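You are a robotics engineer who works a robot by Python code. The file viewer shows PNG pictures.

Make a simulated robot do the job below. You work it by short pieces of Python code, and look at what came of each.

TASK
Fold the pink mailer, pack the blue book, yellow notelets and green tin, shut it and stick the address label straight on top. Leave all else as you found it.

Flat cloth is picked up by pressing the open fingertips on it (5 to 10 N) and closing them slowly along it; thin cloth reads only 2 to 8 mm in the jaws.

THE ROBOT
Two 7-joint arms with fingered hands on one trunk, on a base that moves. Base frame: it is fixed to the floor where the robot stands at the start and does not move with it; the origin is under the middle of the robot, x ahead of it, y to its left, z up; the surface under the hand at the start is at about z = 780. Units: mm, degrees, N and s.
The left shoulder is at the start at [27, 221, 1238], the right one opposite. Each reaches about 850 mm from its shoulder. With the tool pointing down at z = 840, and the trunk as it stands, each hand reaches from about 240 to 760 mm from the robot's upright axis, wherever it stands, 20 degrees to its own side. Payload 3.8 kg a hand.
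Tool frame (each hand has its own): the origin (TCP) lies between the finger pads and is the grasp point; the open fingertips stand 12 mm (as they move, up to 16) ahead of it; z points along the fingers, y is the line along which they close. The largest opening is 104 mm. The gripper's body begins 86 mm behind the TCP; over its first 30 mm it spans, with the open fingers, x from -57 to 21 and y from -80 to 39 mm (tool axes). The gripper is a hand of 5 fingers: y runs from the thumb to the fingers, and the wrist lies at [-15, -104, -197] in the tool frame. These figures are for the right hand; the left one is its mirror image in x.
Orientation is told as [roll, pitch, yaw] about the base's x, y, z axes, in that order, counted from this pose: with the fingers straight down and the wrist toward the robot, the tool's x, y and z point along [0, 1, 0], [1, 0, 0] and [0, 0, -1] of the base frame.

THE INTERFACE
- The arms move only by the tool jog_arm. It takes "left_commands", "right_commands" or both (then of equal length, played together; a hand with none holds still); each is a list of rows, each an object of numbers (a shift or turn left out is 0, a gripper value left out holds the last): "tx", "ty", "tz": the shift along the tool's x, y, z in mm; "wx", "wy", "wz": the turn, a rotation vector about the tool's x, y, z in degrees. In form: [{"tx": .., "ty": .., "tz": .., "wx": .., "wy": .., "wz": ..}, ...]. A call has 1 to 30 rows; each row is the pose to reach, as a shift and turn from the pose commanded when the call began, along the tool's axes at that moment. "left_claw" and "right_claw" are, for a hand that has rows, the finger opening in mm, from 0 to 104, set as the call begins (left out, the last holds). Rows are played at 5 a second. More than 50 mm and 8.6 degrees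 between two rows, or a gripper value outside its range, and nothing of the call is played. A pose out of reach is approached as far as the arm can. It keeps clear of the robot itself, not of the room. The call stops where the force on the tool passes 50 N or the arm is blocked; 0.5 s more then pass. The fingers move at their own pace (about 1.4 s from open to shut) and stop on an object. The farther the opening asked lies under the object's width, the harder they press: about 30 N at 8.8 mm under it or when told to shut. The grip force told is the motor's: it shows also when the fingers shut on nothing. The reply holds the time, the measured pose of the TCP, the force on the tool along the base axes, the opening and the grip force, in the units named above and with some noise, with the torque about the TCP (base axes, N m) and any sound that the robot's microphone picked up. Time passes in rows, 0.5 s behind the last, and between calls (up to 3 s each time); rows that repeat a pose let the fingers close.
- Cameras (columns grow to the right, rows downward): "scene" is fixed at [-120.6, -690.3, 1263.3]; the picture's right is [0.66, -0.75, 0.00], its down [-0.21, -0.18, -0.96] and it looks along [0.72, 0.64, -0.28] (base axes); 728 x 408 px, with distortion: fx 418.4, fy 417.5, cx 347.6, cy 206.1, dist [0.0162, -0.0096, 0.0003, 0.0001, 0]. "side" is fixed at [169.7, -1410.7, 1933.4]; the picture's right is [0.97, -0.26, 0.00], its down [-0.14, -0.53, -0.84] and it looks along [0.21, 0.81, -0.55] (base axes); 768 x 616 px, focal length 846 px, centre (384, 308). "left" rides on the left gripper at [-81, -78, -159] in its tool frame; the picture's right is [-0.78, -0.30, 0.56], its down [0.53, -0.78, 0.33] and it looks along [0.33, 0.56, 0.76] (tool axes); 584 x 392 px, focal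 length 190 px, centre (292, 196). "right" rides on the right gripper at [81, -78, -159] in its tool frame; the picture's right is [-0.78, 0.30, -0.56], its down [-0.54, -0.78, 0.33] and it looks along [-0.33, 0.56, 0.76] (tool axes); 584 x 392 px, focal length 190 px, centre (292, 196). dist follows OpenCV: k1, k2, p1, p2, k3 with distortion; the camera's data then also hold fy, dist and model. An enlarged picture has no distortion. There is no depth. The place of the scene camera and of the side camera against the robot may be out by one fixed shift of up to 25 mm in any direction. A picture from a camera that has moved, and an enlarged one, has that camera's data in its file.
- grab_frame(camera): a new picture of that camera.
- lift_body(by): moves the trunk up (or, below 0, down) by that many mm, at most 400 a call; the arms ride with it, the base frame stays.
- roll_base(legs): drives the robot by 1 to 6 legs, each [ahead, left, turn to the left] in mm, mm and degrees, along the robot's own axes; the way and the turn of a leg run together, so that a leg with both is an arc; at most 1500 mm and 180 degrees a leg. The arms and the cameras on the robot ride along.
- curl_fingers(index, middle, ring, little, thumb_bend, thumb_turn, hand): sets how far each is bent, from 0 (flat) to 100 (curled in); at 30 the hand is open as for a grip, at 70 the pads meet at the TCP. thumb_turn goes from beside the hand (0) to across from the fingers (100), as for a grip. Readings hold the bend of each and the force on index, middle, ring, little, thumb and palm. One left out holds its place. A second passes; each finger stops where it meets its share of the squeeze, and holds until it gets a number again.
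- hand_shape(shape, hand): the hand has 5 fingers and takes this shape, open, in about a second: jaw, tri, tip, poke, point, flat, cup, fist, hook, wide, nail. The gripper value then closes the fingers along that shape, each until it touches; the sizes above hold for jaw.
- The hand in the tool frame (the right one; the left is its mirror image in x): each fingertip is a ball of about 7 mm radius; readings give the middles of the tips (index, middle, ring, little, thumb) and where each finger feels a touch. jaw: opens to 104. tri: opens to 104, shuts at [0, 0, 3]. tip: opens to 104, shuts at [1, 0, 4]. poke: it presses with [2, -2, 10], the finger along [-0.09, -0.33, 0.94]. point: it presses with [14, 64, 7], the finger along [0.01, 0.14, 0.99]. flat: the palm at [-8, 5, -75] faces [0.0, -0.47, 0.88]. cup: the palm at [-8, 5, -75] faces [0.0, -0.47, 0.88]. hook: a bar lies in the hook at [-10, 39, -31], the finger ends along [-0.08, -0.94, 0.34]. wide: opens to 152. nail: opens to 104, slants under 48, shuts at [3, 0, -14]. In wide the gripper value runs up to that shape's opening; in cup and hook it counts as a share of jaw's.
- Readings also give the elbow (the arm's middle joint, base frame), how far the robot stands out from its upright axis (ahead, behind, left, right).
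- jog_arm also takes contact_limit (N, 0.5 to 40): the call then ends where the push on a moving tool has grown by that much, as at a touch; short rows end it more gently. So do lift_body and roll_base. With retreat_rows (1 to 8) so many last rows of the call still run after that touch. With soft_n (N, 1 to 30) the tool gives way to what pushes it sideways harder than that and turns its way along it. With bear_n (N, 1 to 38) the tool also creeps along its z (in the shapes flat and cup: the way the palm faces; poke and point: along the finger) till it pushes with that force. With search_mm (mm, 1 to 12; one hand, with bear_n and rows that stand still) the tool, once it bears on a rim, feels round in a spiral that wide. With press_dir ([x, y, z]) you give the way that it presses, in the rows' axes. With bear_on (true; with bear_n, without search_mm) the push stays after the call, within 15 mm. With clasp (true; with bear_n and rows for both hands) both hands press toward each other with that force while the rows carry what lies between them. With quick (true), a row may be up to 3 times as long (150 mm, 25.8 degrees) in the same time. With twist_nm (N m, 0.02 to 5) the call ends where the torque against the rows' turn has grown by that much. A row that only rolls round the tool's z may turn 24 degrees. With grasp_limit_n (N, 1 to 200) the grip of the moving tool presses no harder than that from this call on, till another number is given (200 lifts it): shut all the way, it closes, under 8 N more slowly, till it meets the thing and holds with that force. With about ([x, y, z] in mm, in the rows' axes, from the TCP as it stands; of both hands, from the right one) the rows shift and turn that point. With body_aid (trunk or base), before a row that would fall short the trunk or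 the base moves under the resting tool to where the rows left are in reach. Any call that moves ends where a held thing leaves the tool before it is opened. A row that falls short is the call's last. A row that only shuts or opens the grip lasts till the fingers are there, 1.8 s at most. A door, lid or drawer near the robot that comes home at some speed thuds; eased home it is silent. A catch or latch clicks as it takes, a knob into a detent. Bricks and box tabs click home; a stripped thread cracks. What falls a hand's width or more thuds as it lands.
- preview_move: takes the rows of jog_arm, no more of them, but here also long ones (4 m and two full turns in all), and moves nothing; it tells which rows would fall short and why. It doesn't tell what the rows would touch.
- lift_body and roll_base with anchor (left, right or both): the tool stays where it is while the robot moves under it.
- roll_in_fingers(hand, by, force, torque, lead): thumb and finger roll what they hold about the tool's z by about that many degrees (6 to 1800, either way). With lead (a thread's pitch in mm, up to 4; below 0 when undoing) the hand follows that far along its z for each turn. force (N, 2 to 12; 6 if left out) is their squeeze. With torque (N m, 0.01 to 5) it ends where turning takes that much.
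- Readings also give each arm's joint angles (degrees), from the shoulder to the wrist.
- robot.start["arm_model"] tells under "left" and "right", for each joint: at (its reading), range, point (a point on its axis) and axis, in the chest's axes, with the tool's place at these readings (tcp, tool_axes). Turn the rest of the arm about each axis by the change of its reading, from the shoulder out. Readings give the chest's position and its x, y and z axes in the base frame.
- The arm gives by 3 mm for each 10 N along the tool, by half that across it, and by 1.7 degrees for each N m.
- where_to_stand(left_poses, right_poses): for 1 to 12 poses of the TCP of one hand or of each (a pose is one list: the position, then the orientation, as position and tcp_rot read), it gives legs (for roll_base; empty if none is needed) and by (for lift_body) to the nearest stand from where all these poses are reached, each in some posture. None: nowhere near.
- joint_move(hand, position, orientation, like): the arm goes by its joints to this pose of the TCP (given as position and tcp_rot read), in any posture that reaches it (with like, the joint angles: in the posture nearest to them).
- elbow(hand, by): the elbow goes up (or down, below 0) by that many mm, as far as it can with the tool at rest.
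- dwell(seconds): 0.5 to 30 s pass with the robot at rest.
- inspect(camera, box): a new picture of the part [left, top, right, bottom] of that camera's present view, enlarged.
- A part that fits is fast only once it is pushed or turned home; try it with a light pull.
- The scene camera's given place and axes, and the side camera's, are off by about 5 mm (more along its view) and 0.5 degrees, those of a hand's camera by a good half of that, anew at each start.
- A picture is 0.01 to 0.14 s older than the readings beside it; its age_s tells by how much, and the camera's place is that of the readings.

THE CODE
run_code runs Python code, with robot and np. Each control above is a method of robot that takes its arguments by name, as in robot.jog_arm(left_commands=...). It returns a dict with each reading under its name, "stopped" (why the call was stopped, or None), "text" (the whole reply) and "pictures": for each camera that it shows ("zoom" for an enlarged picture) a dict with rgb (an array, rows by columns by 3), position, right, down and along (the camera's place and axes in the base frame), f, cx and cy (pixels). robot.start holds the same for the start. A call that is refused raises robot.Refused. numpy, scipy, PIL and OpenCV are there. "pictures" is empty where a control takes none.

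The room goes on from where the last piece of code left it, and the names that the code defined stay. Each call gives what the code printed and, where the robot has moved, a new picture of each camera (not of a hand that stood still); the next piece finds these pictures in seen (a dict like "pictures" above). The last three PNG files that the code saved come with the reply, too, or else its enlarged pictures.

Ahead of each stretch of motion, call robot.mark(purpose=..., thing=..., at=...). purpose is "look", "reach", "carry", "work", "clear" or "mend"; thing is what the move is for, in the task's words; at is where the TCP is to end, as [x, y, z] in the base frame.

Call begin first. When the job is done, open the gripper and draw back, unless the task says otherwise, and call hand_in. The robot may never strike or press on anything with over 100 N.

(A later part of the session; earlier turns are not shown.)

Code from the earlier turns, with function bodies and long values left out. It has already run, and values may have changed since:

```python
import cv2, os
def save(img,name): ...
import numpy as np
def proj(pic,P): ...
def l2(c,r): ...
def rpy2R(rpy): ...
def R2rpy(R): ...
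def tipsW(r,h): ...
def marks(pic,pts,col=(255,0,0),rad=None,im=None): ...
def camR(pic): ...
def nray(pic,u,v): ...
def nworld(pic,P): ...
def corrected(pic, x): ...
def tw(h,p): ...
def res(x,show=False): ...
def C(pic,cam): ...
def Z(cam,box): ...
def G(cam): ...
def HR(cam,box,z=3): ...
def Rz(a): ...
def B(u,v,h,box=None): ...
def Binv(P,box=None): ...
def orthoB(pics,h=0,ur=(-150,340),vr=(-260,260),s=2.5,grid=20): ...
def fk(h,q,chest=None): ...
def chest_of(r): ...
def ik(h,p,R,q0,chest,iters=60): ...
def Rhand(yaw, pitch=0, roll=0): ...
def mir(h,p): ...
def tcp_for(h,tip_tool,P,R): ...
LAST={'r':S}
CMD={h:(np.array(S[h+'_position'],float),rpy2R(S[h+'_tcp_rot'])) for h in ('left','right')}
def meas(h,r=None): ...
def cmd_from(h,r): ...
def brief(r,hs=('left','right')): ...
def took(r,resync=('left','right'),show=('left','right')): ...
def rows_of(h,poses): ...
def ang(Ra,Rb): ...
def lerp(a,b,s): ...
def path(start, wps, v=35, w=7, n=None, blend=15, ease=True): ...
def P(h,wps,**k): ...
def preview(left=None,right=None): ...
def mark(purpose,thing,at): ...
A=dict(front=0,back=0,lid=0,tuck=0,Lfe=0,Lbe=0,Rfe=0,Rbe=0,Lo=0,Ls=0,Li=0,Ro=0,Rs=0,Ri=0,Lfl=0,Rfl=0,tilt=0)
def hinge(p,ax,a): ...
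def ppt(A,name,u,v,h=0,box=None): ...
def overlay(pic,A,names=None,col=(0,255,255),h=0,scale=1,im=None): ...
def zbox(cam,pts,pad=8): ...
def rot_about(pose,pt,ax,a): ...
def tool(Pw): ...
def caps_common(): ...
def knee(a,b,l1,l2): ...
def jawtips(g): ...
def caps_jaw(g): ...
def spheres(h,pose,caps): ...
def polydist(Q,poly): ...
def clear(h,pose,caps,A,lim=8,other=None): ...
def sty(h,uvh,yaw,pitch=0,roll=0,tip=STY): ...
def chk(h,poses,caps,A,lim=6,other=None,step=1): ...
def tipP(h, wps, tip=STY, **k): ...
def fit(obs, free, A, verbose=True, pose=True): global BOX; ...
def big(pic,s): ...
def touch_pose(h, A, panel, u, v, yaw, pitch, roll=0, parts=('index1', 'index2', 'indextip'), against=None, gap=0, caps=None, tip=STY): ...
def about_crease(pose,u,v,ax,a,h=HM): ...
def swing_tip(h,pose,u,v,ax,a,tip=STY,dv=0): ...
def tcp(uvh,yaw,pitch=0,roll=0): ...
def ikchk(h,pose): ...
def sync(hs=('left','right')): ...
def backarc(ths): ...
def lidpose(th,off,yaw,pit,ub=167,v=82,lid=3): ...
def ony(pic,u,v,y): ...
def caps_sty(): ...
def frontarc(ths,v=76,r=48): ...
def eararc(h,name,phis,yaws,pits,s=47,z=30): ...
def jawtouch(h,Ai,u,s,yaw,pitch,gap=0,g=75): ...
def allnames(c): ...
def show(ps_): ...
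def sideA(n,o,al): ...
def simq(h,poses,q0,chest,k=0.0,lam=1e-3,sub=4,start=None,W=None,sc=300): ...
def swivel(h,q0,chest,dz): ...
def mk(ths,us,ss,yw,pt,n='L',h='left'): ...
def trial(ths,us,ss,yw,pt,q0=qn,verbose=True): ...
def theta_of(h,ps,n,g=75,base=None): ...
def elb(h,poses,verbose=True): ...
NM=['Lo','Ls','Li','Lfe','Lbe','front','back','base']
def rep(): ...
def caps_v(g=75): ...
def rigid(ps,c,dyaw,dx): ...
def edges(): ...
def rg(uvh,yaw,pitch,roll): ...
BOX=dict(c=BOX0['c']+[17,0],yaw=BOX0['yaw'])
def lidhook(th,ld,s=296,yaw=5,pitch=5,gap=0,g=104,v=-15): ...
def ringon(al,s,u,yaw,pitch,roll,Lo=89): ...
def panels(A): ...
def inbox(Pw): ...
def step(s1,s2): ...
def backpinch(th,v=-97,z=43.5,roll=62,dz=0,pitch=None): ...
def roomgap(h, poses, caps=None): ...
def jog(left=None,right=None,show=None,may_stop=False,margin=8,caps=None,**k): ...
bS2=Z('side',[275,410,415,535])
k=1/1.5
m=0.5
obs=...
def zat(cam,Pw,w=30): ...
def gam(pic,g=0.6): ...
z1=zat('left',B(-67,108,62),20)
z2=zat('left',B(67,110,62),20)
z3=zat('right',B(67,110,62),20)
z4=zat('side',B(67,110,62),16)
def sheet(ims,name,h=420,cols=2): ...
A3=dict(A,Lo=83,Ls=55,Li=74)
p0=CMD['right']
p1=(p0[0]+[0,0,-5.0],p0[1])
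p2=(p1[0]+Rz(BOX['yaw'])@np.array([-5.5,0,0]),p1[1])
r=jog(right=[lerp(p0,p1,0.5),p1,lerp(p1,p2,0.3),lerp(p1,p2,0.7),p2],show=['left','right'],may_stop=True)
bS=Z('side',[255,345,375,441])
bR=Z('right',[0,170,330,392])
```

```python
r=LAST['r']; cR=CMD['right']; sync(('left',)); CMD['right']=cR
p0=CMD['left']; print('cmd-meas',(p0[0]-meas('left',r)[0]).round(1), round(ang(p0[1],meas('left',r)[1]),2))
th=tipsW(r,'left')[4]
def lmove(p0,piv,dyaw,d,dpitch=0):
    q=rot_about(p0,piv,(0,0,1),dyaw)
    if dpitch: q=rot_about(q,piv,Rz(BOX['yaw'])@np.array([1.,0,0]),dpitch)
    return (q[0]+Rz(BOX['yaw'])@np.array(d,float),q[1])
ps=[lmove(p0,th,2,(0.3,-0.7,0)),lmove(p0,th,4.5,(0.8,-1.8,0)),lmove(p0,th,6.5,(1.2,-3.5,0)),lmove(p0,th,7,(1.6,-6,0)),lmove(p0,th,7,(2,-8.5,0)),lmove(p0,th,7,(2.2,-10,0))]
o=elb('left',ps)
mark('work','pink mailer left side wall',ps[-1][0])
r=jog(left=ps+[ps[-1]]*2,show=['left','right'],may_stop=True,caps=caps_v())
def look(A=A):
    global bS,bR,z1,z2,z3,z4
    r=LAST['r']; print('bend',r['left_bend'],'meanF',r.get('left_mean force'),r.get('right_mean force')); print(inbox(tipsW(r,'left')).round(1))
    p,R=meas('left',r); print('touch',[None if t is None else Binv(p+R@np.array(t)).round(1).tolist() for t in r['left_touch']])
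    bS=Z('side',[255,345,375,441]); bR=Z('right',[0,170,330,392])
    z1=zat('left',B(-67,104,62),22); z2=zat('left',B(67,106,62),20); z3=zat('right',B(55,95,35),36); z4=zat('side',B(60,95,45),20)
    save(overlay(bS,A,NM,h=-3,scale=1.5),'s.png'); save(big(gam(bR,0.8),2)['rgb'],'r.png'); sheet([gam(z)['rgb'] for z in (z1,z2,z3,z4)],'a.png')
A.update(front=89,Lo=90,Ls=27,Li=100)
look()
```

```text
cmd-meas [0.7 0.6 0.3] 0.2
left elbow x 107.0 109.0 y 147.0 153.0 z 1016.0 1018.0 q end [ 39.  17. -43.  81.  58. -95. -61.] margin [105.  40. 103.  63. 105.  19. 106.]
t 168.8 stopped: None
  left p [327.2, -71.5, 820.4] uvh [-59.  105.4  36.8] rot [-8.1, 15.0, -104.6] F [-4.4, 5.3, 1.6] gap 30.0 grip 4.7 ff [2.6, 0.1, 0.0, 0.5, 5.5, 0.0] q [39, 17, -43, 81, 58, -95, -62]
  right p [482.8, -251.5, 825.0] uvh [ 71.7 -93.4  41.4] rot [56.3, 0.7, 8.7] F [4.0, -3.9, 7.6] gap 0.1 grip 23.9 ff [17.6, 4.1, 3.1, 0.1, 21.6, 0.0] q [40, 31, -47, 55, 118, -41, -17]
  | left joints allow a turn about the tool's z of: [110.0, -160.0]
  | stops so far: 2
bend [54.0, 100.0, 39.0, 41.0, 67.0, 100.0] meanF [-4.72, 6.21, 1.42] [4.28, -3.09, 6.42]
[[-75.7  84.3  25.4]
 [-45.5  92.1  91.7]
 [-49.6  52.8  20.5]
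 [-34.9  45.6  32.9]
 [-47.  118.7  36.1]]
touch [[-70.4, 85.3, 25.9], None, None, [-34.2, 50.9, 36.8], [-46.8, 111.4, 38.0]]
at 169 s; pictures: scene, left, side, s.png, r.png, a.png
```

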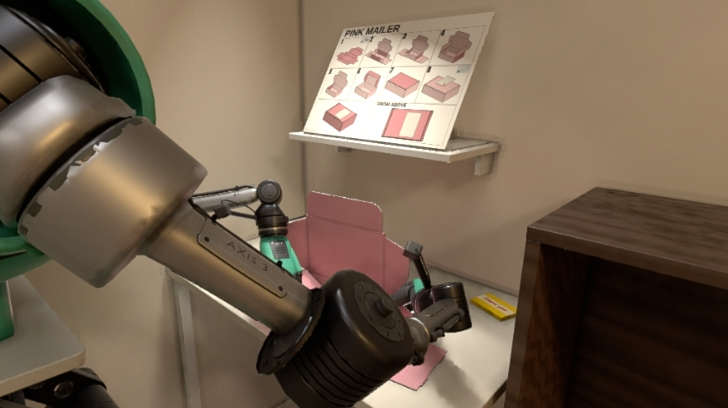

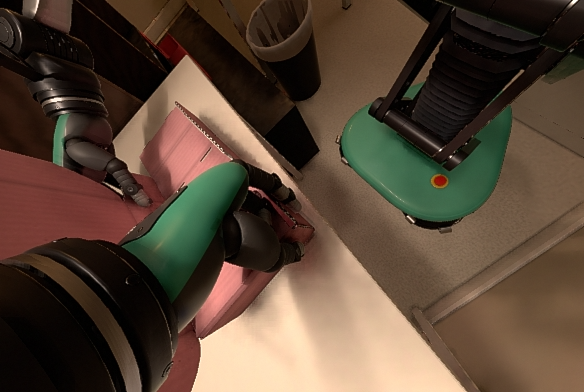

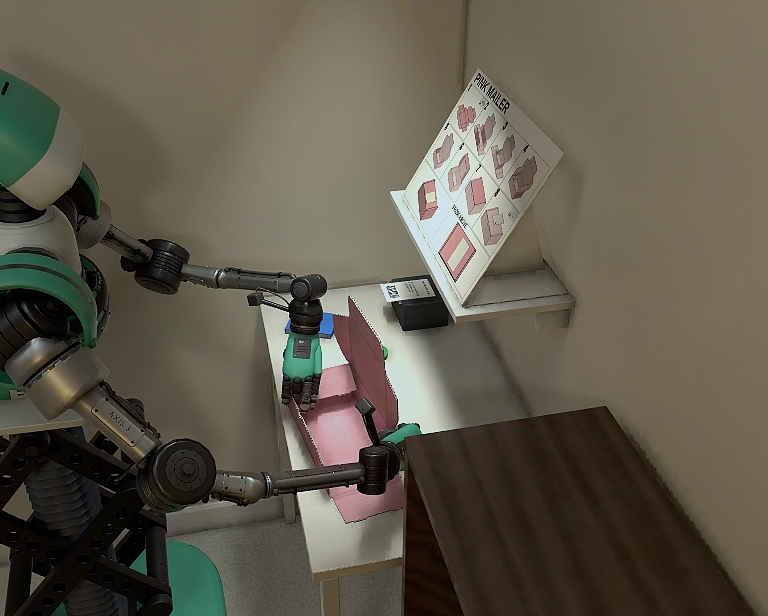

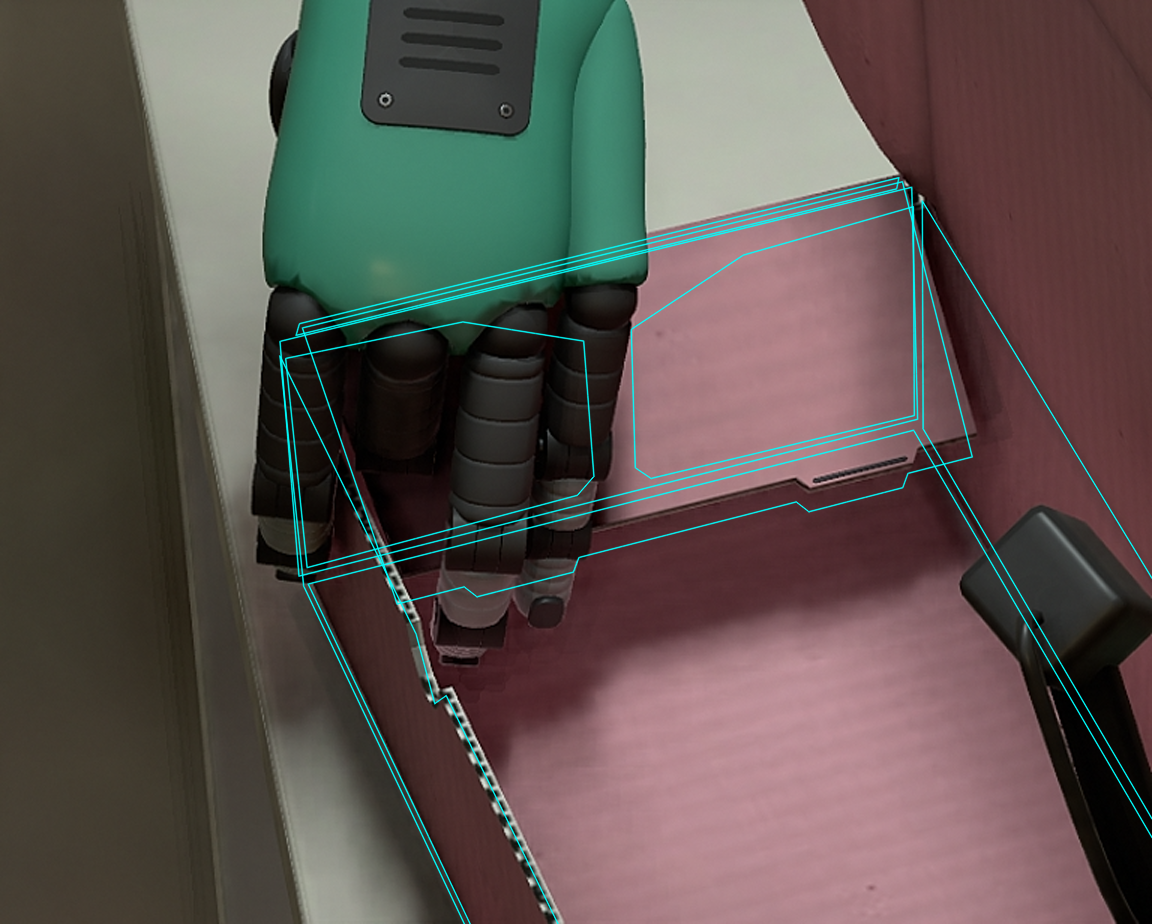

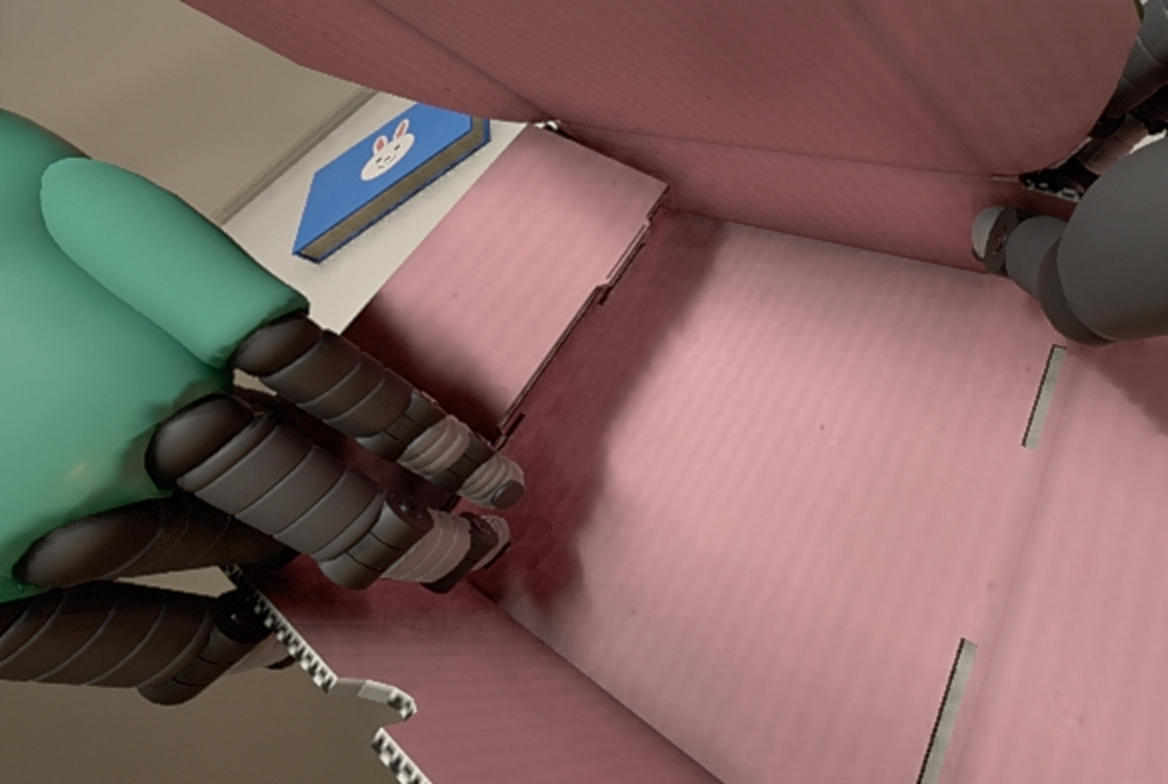

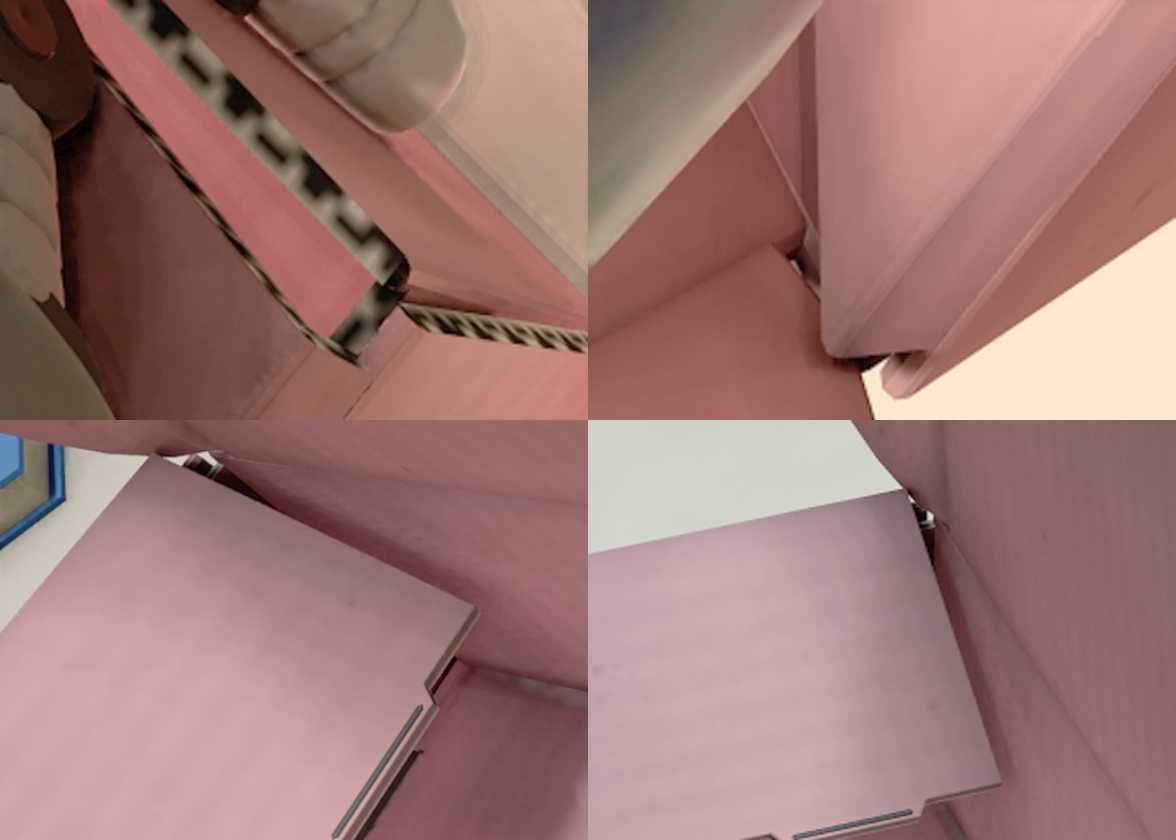

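```python
p0=CMD['left']; th=tipsW(LAST['r'],'left')[4]
ps=[lmove(p0,th,0,(0,-0.05*d,-d)) for d in (2,5,8,11,13.5,15)]
mark('work','pink mailer left side wall',ps[-1][0])
r=jog(left=ps+[ps[-1]]*2,show=['left','right'],may_stop=True,caps=caps_v())
A.update(Ls=40,Li=100)
look()
```

```text
t 170.6 stopped: None
  left p [327.9, -73.5, 811.0] uvh [-58.5 103.3  27.4] rot [-7.7, 15.1, -104.4] F [-5.4, 8.1, 11.1] gap 33.1 grip 9.6 ff [4.6, 6.3, 0.0, 0.0, 8.6, 0.0] q [38, 17, -44, 79, 58, -93, -63]
  right p [482.5, -251.8, 825.0] uvh [ 71.4 -93.7  41.4] rot [56.3, 0.7, 8.7] F [4.6, -2.7, 6.5] gap 0.1 grip 24.4 ff [18.3, 3.4, 3.3, 0.1, 20.5, 0.1] q [40, 31, -47, 55, 118, -41, -17]
  | left joints allow a turn about the tool's z of: [80.0, -160.0]
  | stops so far: 2
bend [53.0, 100.0, 39.0, 42.0, 66.0, 100.0] meanF [-6.07, 6.41, 11.79] [5.65, -2.19, 6.55]
[[-75.5  81.5  16.3]
 [-46.6  90.   82.1]
 [-49.   50.7  11.2]
 [-34.4  43.5  23.8]
 [-46.2 118.7  27.5]]
touch [[-70.9, 82.3, 16.3], [-45.7, 97.6, 60.1], None, None, [-44.7, 111.7, 57.6]]
at 171 s; pictures: scene, left, side, s.png, r.png, a.png
```

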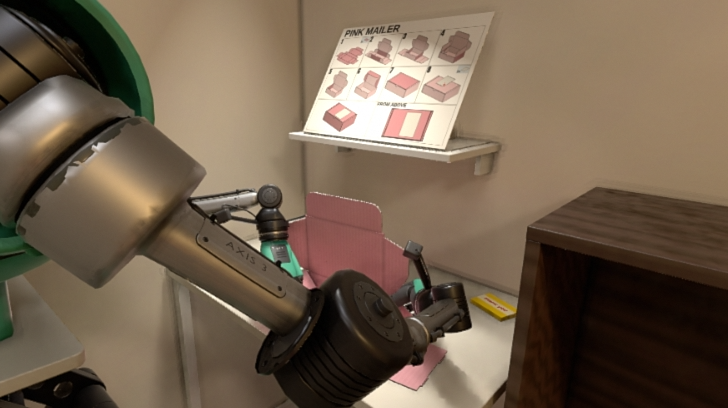

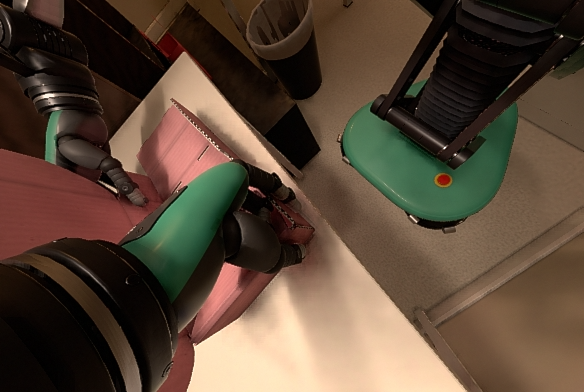

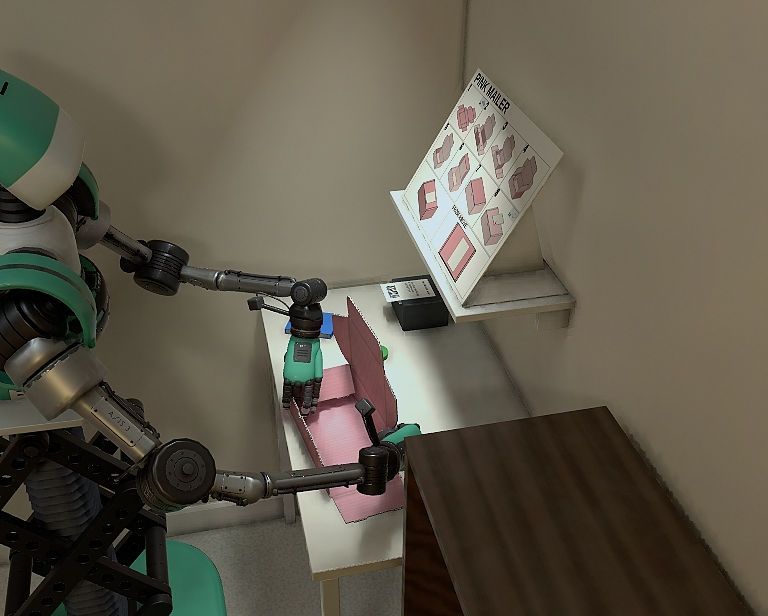

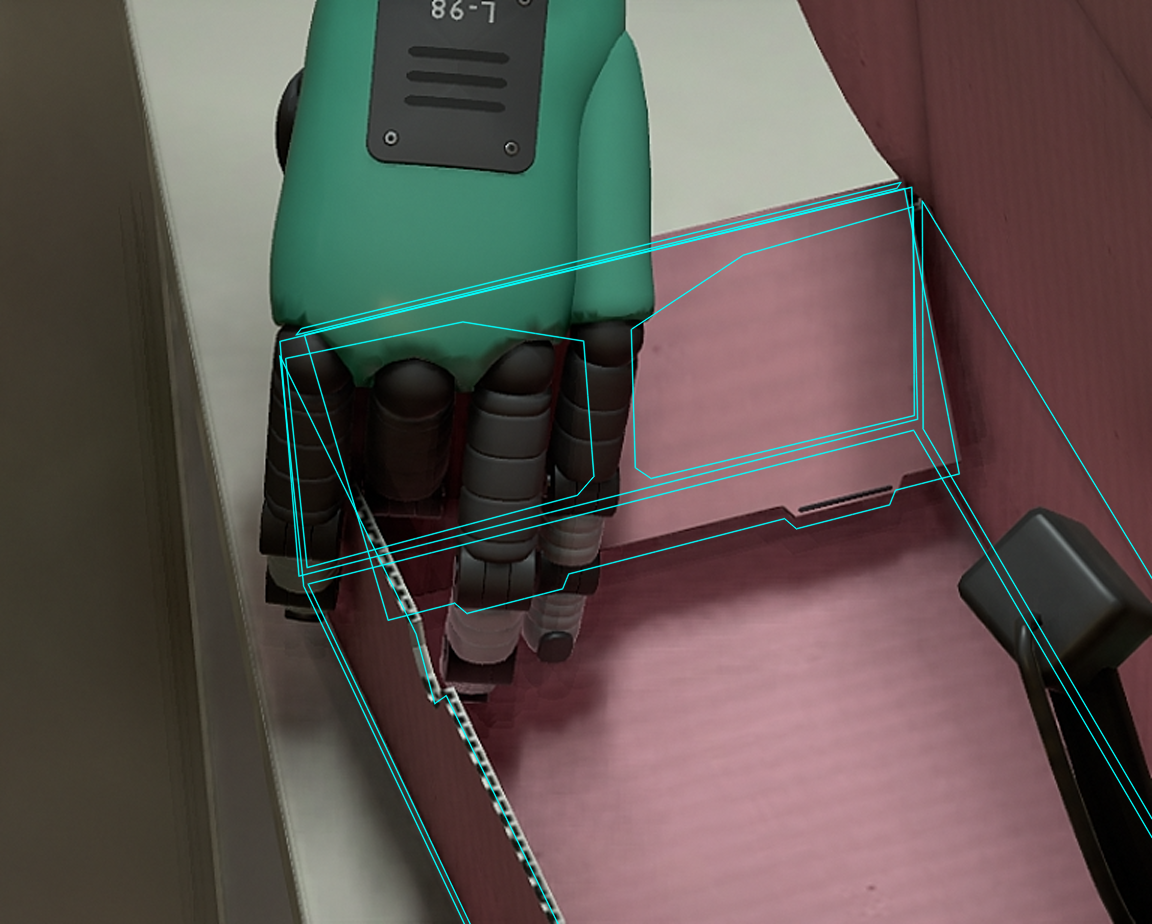

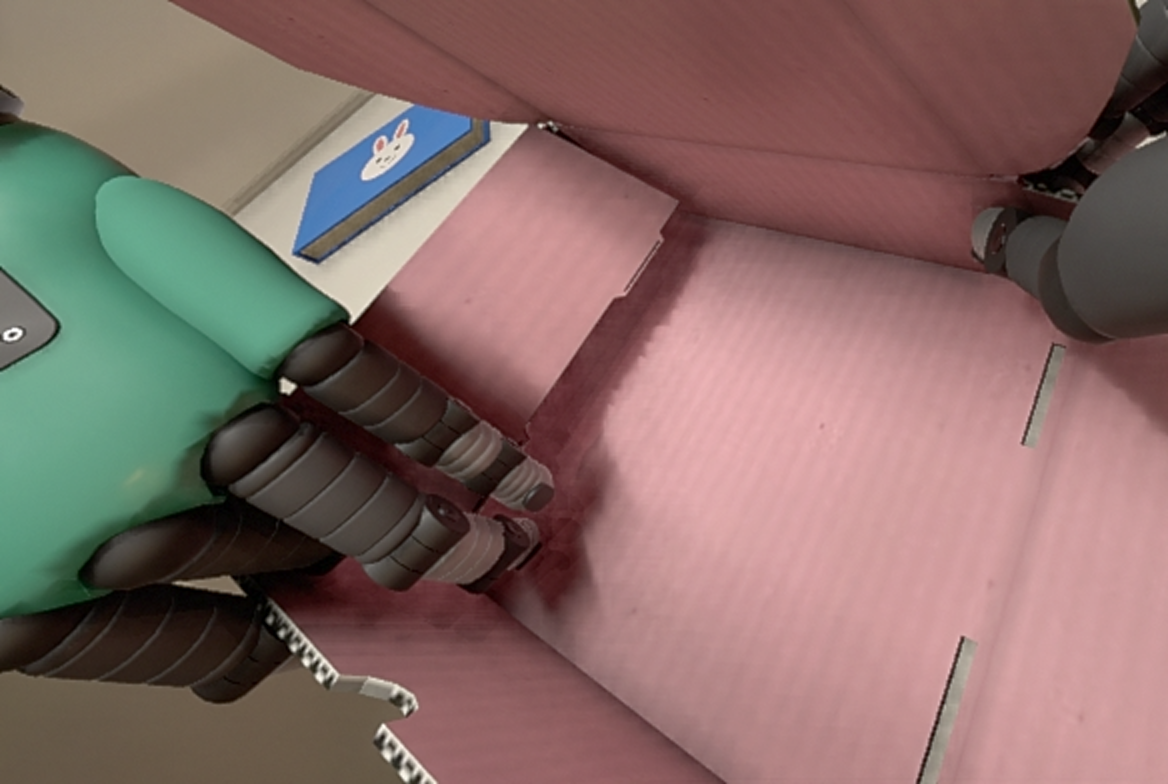

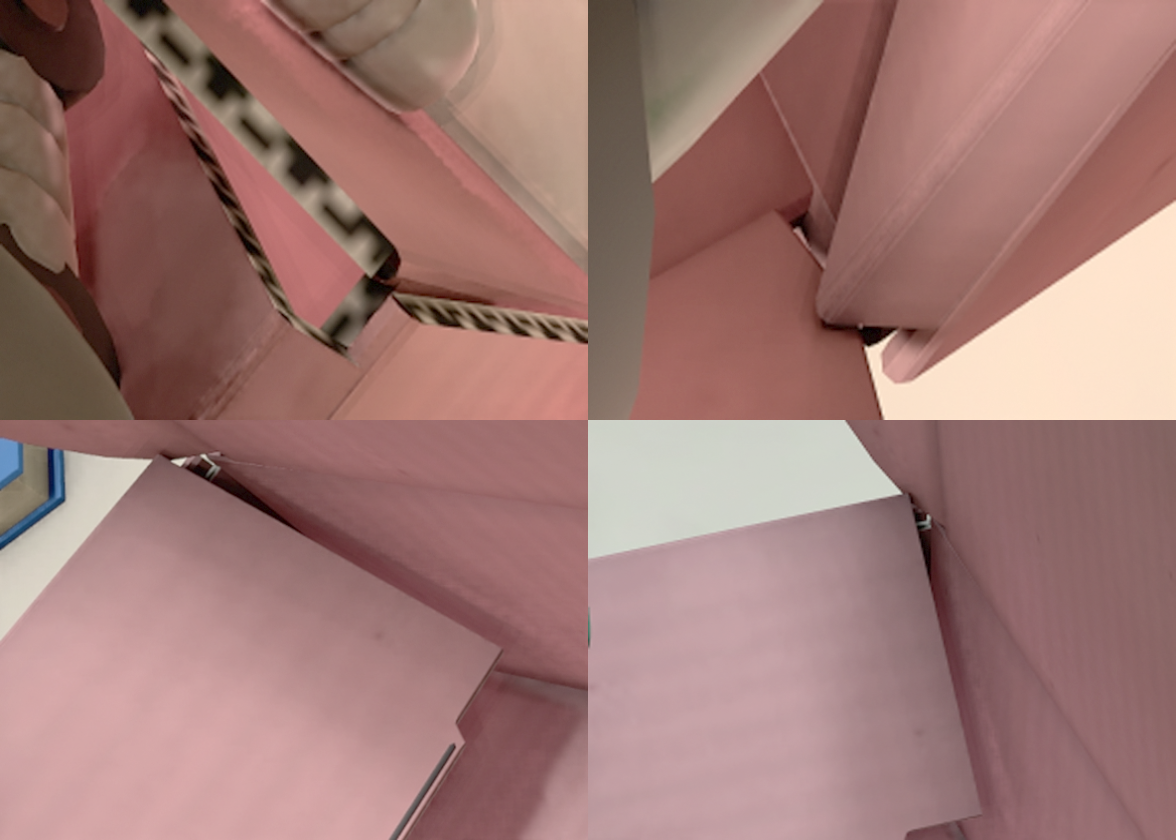

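```python
mark('work','pink mailer left side wall',CMD['left'][0])
r=robot.curl_fingers(hand='left',little=78); LAST['r']=r; brief(r)
A.update(Ls=45,Li=108)
look()
```

```text
t 172.2 stopped: None
  left p [328.5, -72.1, 808.6] uvh [-57.8 104.6  25. ] rot [-7.8, 14.9, -104.6] F [-4.6, 6.2, 5.2] gap 33.4 grip 7.6 ff [4.2, 0.0, 0.0, 1.6, 8.7, 0.0] q [38, 17, -44, 79, 58, -93, -63]
  right p [482.6, -251.7, 825.1] uvh [ 71.5 -93.6  41.5] rot [56.3, 0.7, 8.8] F [3.8, -2.7, 7.3] gap 0.1 grip 24.4 ff [17.7, 3.1, 3.2, 0.1, 20.6, 0.0] q [40, 31, -47, 55, 118, -41, -17]
  | stops so far: 2
bend [53.0, 98.0, 39.0, 69.0, 66.0, 100.0] meanF [-5.45, 5.63, 7.44] [4.36, -1.98, 7.37]
[[-74.8  82.8  14. ]
 [-45.3  90.4  76.5]
 [-48.4  51.9   8.9]
 [-18.5  79.5  26.4]
 [-44.7 120.6  24.7]]
touch [[-69.2, 83.9, 13.9], None, None, [-19.2, 82.7, 24.6], [-43.9, 113.2, 58.3]]
at 172 s; pictures: scene, left, side, s.png, r.png, a.png
```

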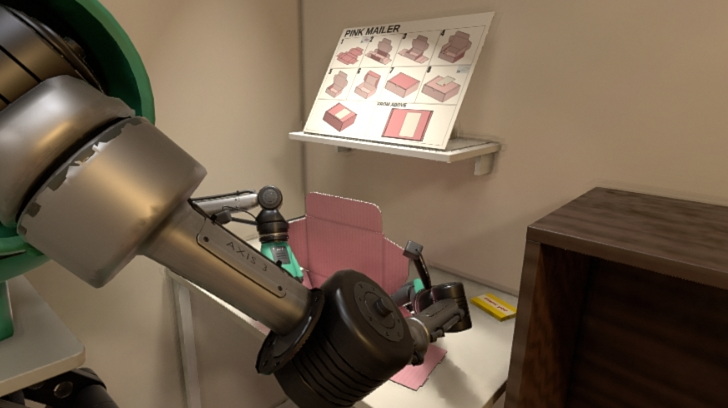

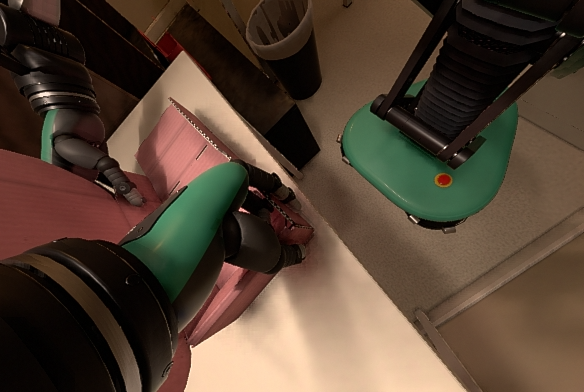

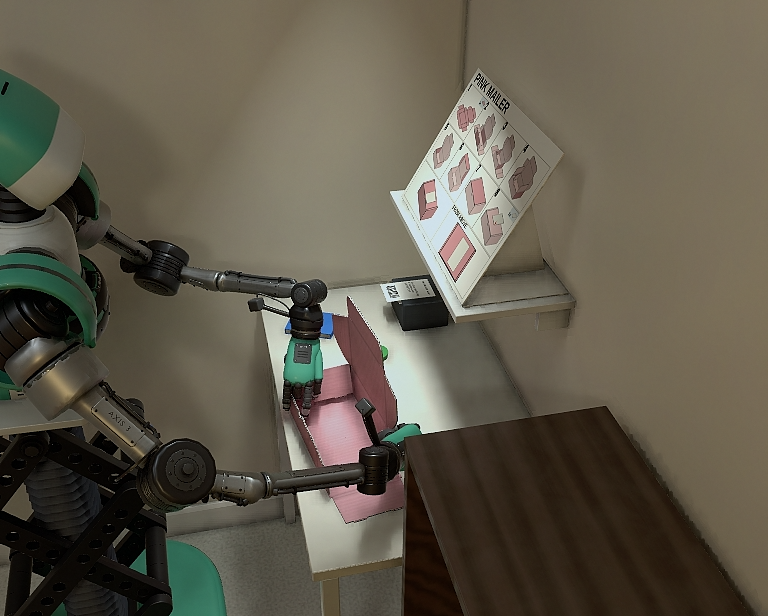

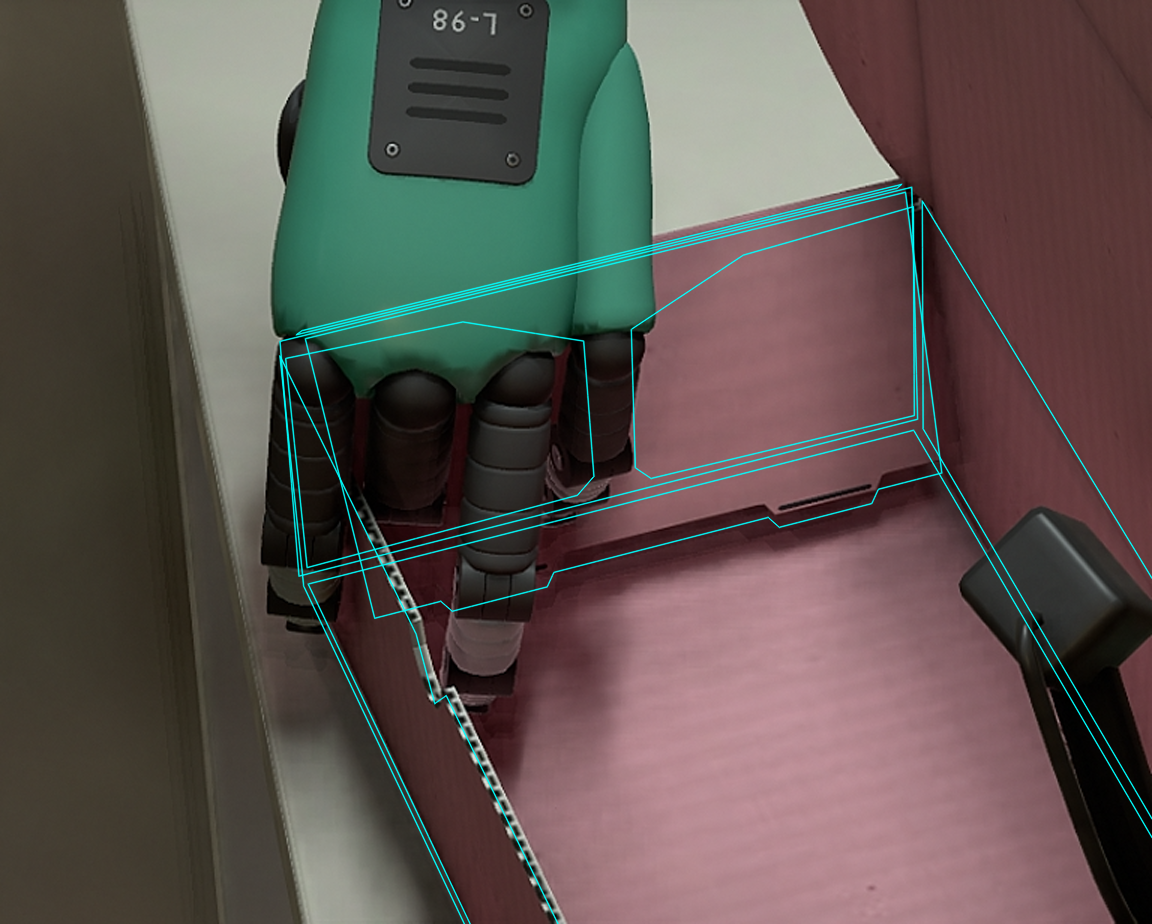

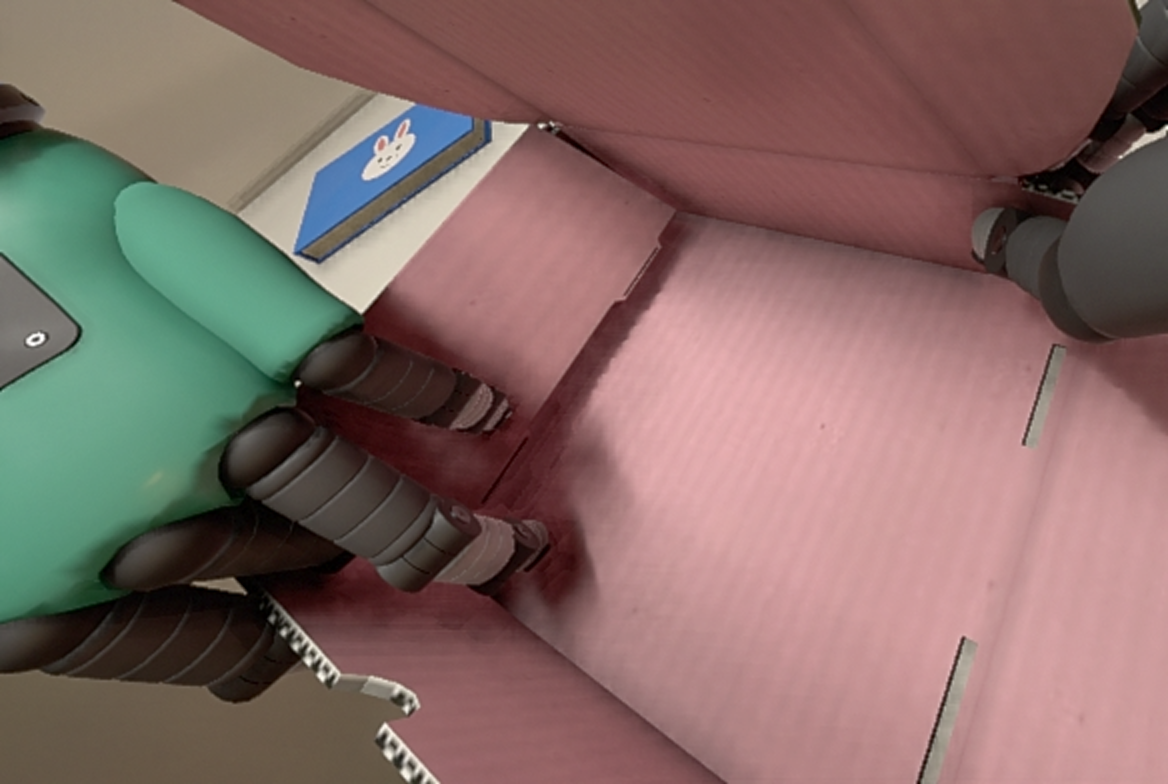

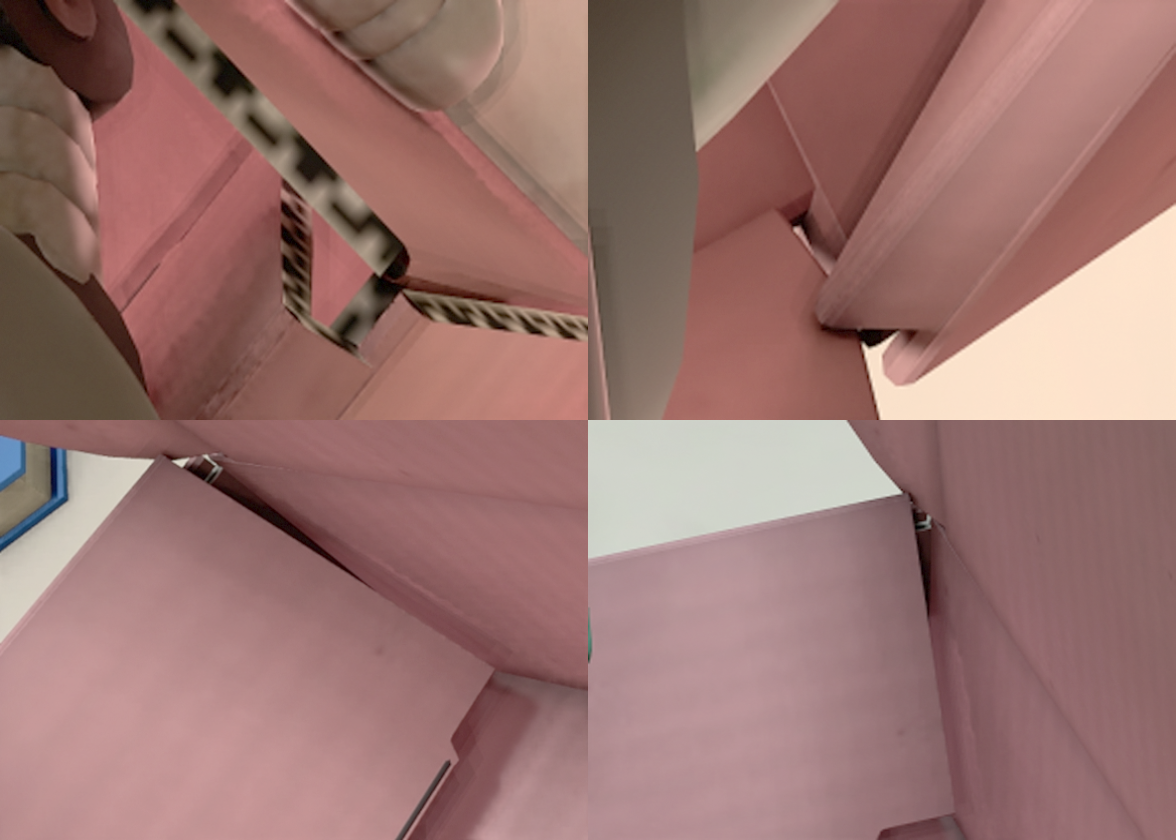

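```python
r=robot.curl_fingers(hand='left',ring=84); LAST['r']=r; brief(r)
r=robot.dwell(seconds=0.7); LAST['r']=r; brief(r)
A.update(Ls=50,Li=125)
look()
```

```text
t 173.8 stopped: None
  left p [328.0, -73.1, 807.7] uvh [-58.4 103.7  24.1] rot [-7.9, 15.0, -104.2] F [-4.7, 4.1, 0.4] gap 32.9 grip 9.4 ff [3.9, 0.0, 6.2, 0.0, 8.6, 0.0] q [38, 17, -44, 79, 58, -93, -63]
  right p [482.6, -251.8, 825.2] uvh [ 71.5 -93.7  41.6] rot [56.3, 0.7, 8.8] F [3.3, -3.0, 8.4] gap 0.1 grip 23.9 ff [17.8, 2.7, 2.9, 0.1, 20.6, 0.0] q [40, 31, -47, 55, 118, -41, -17]
  | stops so far: 2
t 174.6 stopped: None
  left p [328.0, -73.1, 807.6] uvh [-58.4 103.7  24. ] rot [-7.9, 15.0, -104.2] F [-5.2, 4.9, 1.2] gap 32.9 grip 13.8 ff [3.5, 0.0, 14.1, 0.0, 9.1, 0.0] q [38, 17, -44, 79, 58, -93, -63]
  right p [482.7, -251.9, 825.1] uvh [ 71.6 -93.8  41.5] rot [56.3, 0.7, 8.8] F [4.0, -2.2, 7.5] gap 0.1 grip 23.9 ff [17.7, 2.7, 3.2, 0.1, 20.7, 0.0] q [40, 31, -47, 55, 118, -41, -17]
  | stops so far: 2
bend [54.0, 100.0, 65.0, 72.0, 68.0, 100.0] meanF [-4.6, 4.4, 0.11] [3.5, -2.41, 8.29]
[[-74.8  83.1  13.3]
 [-45.6  89.8  79.4]
 [-36.8  79.1  18.8]
 [-23.5  82.4  29.1]
 [-45.4 119.8  23.7]]
touch [[-69.3, 82.4, 12.5], None, [-39.1, 83.9, 12.1], None, [-44.6, 112.1, 56.0]]
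at 175 s; pictures: scene, side, s.png, r.png, a.png
```

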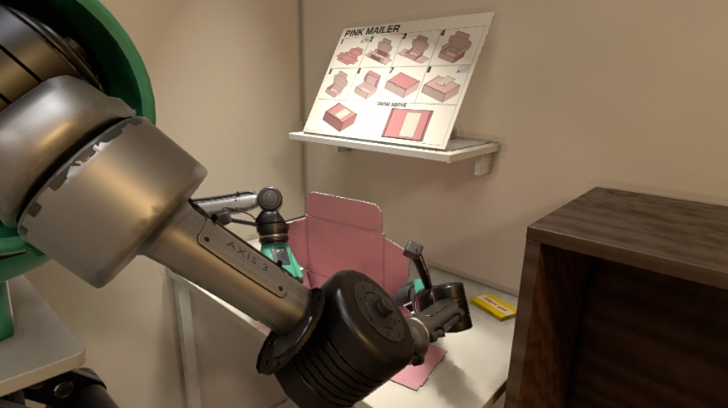

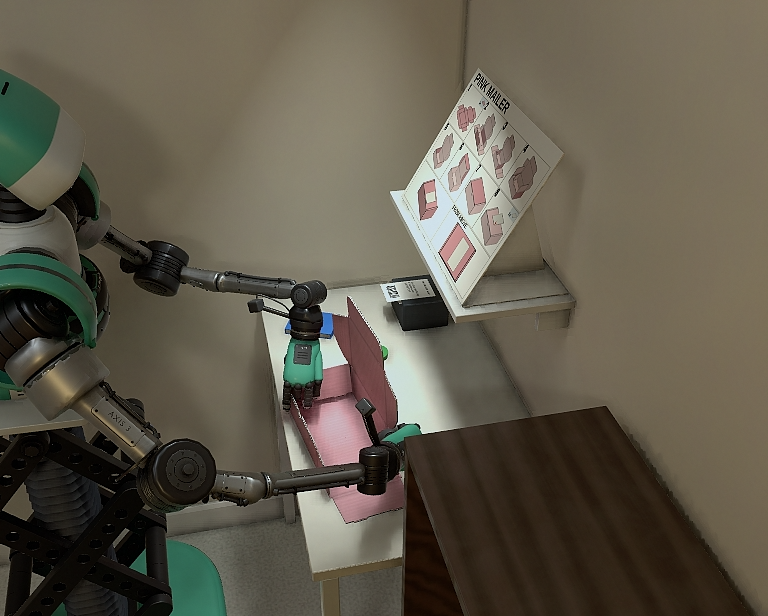

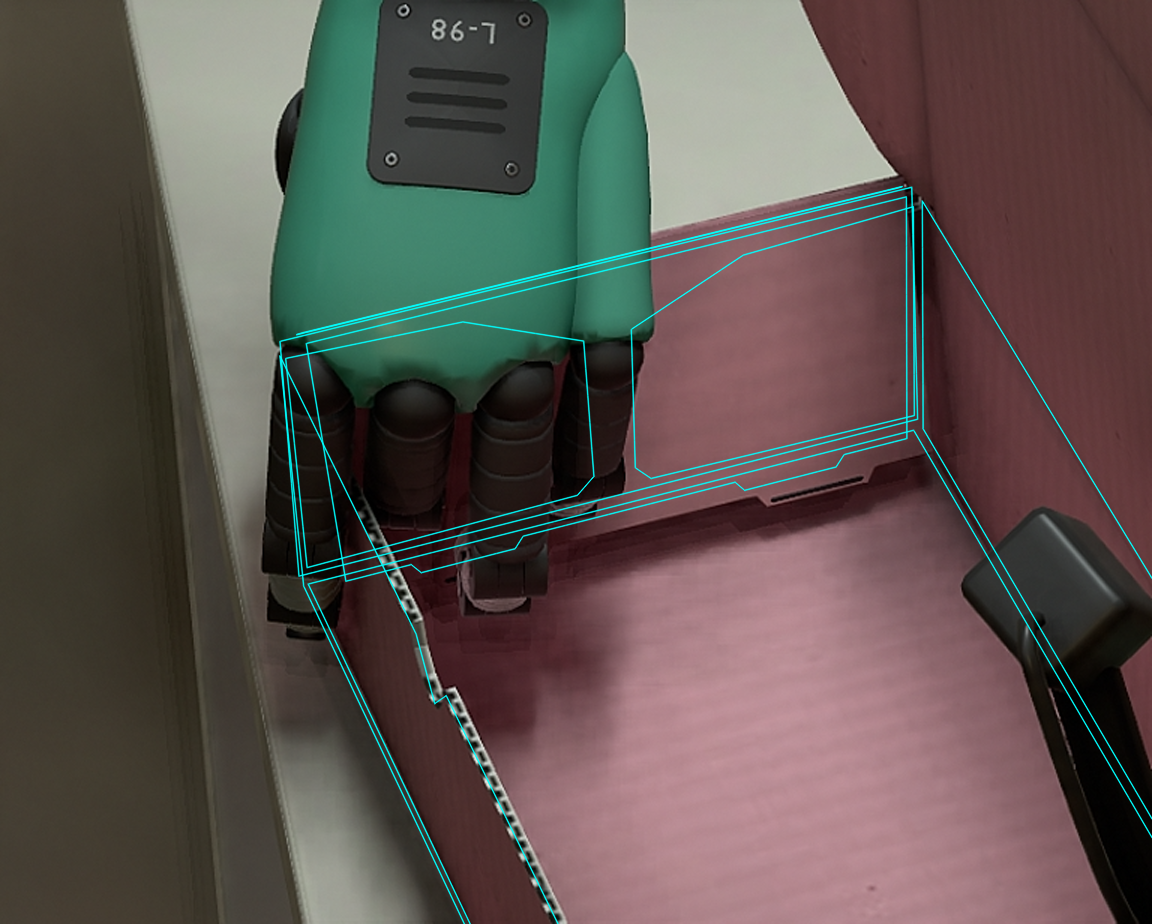

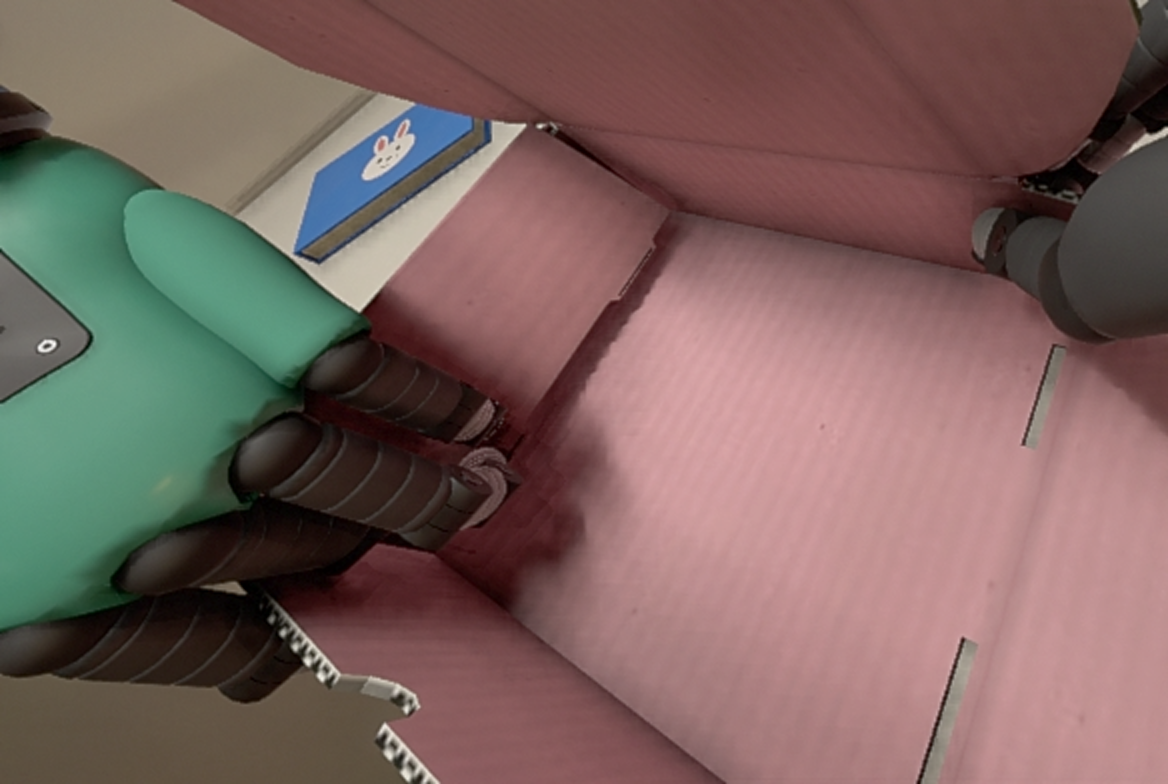

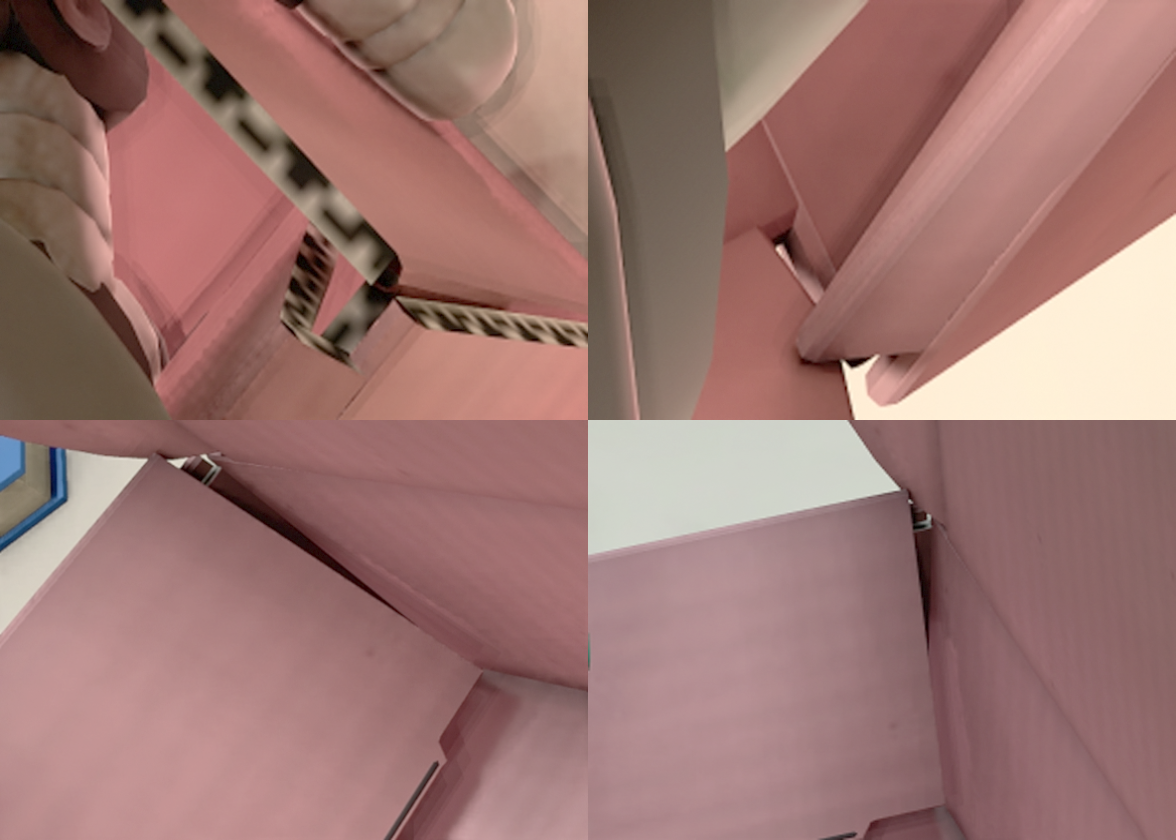

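```python
z1=zat('left',B(-67,105,62),14); z2=zat('left',B(67,108,64),14)
save(big(gam(z1,0.55),2)['rgb'],'a.png'); save(big(gam(z2,0.6),2)['rgb'],'b.png')
print(Binv(z1['position']))
r=LAST['r']; print(r['left_fingertips'], r['left_touch'], r['left_wrist_torque'])
```

```text
[-99.38358813 155.35587883 205.04582928]
[[-7.0, 27.1, 4.8], [9.2, -6.4, -57.4], [29.0, 15.7, -2.8], [39.0, 5.3, -12.2], [6.8, -19.0, 4.5]] [[-1.6, 26.0, 5.2], None, [26.2, 13.9, 5.0], None, [5.8, -20.7, -28.6]] [-0.19, 0.08, -0.07]
at 175 s; pictures: a.png, b.png
```

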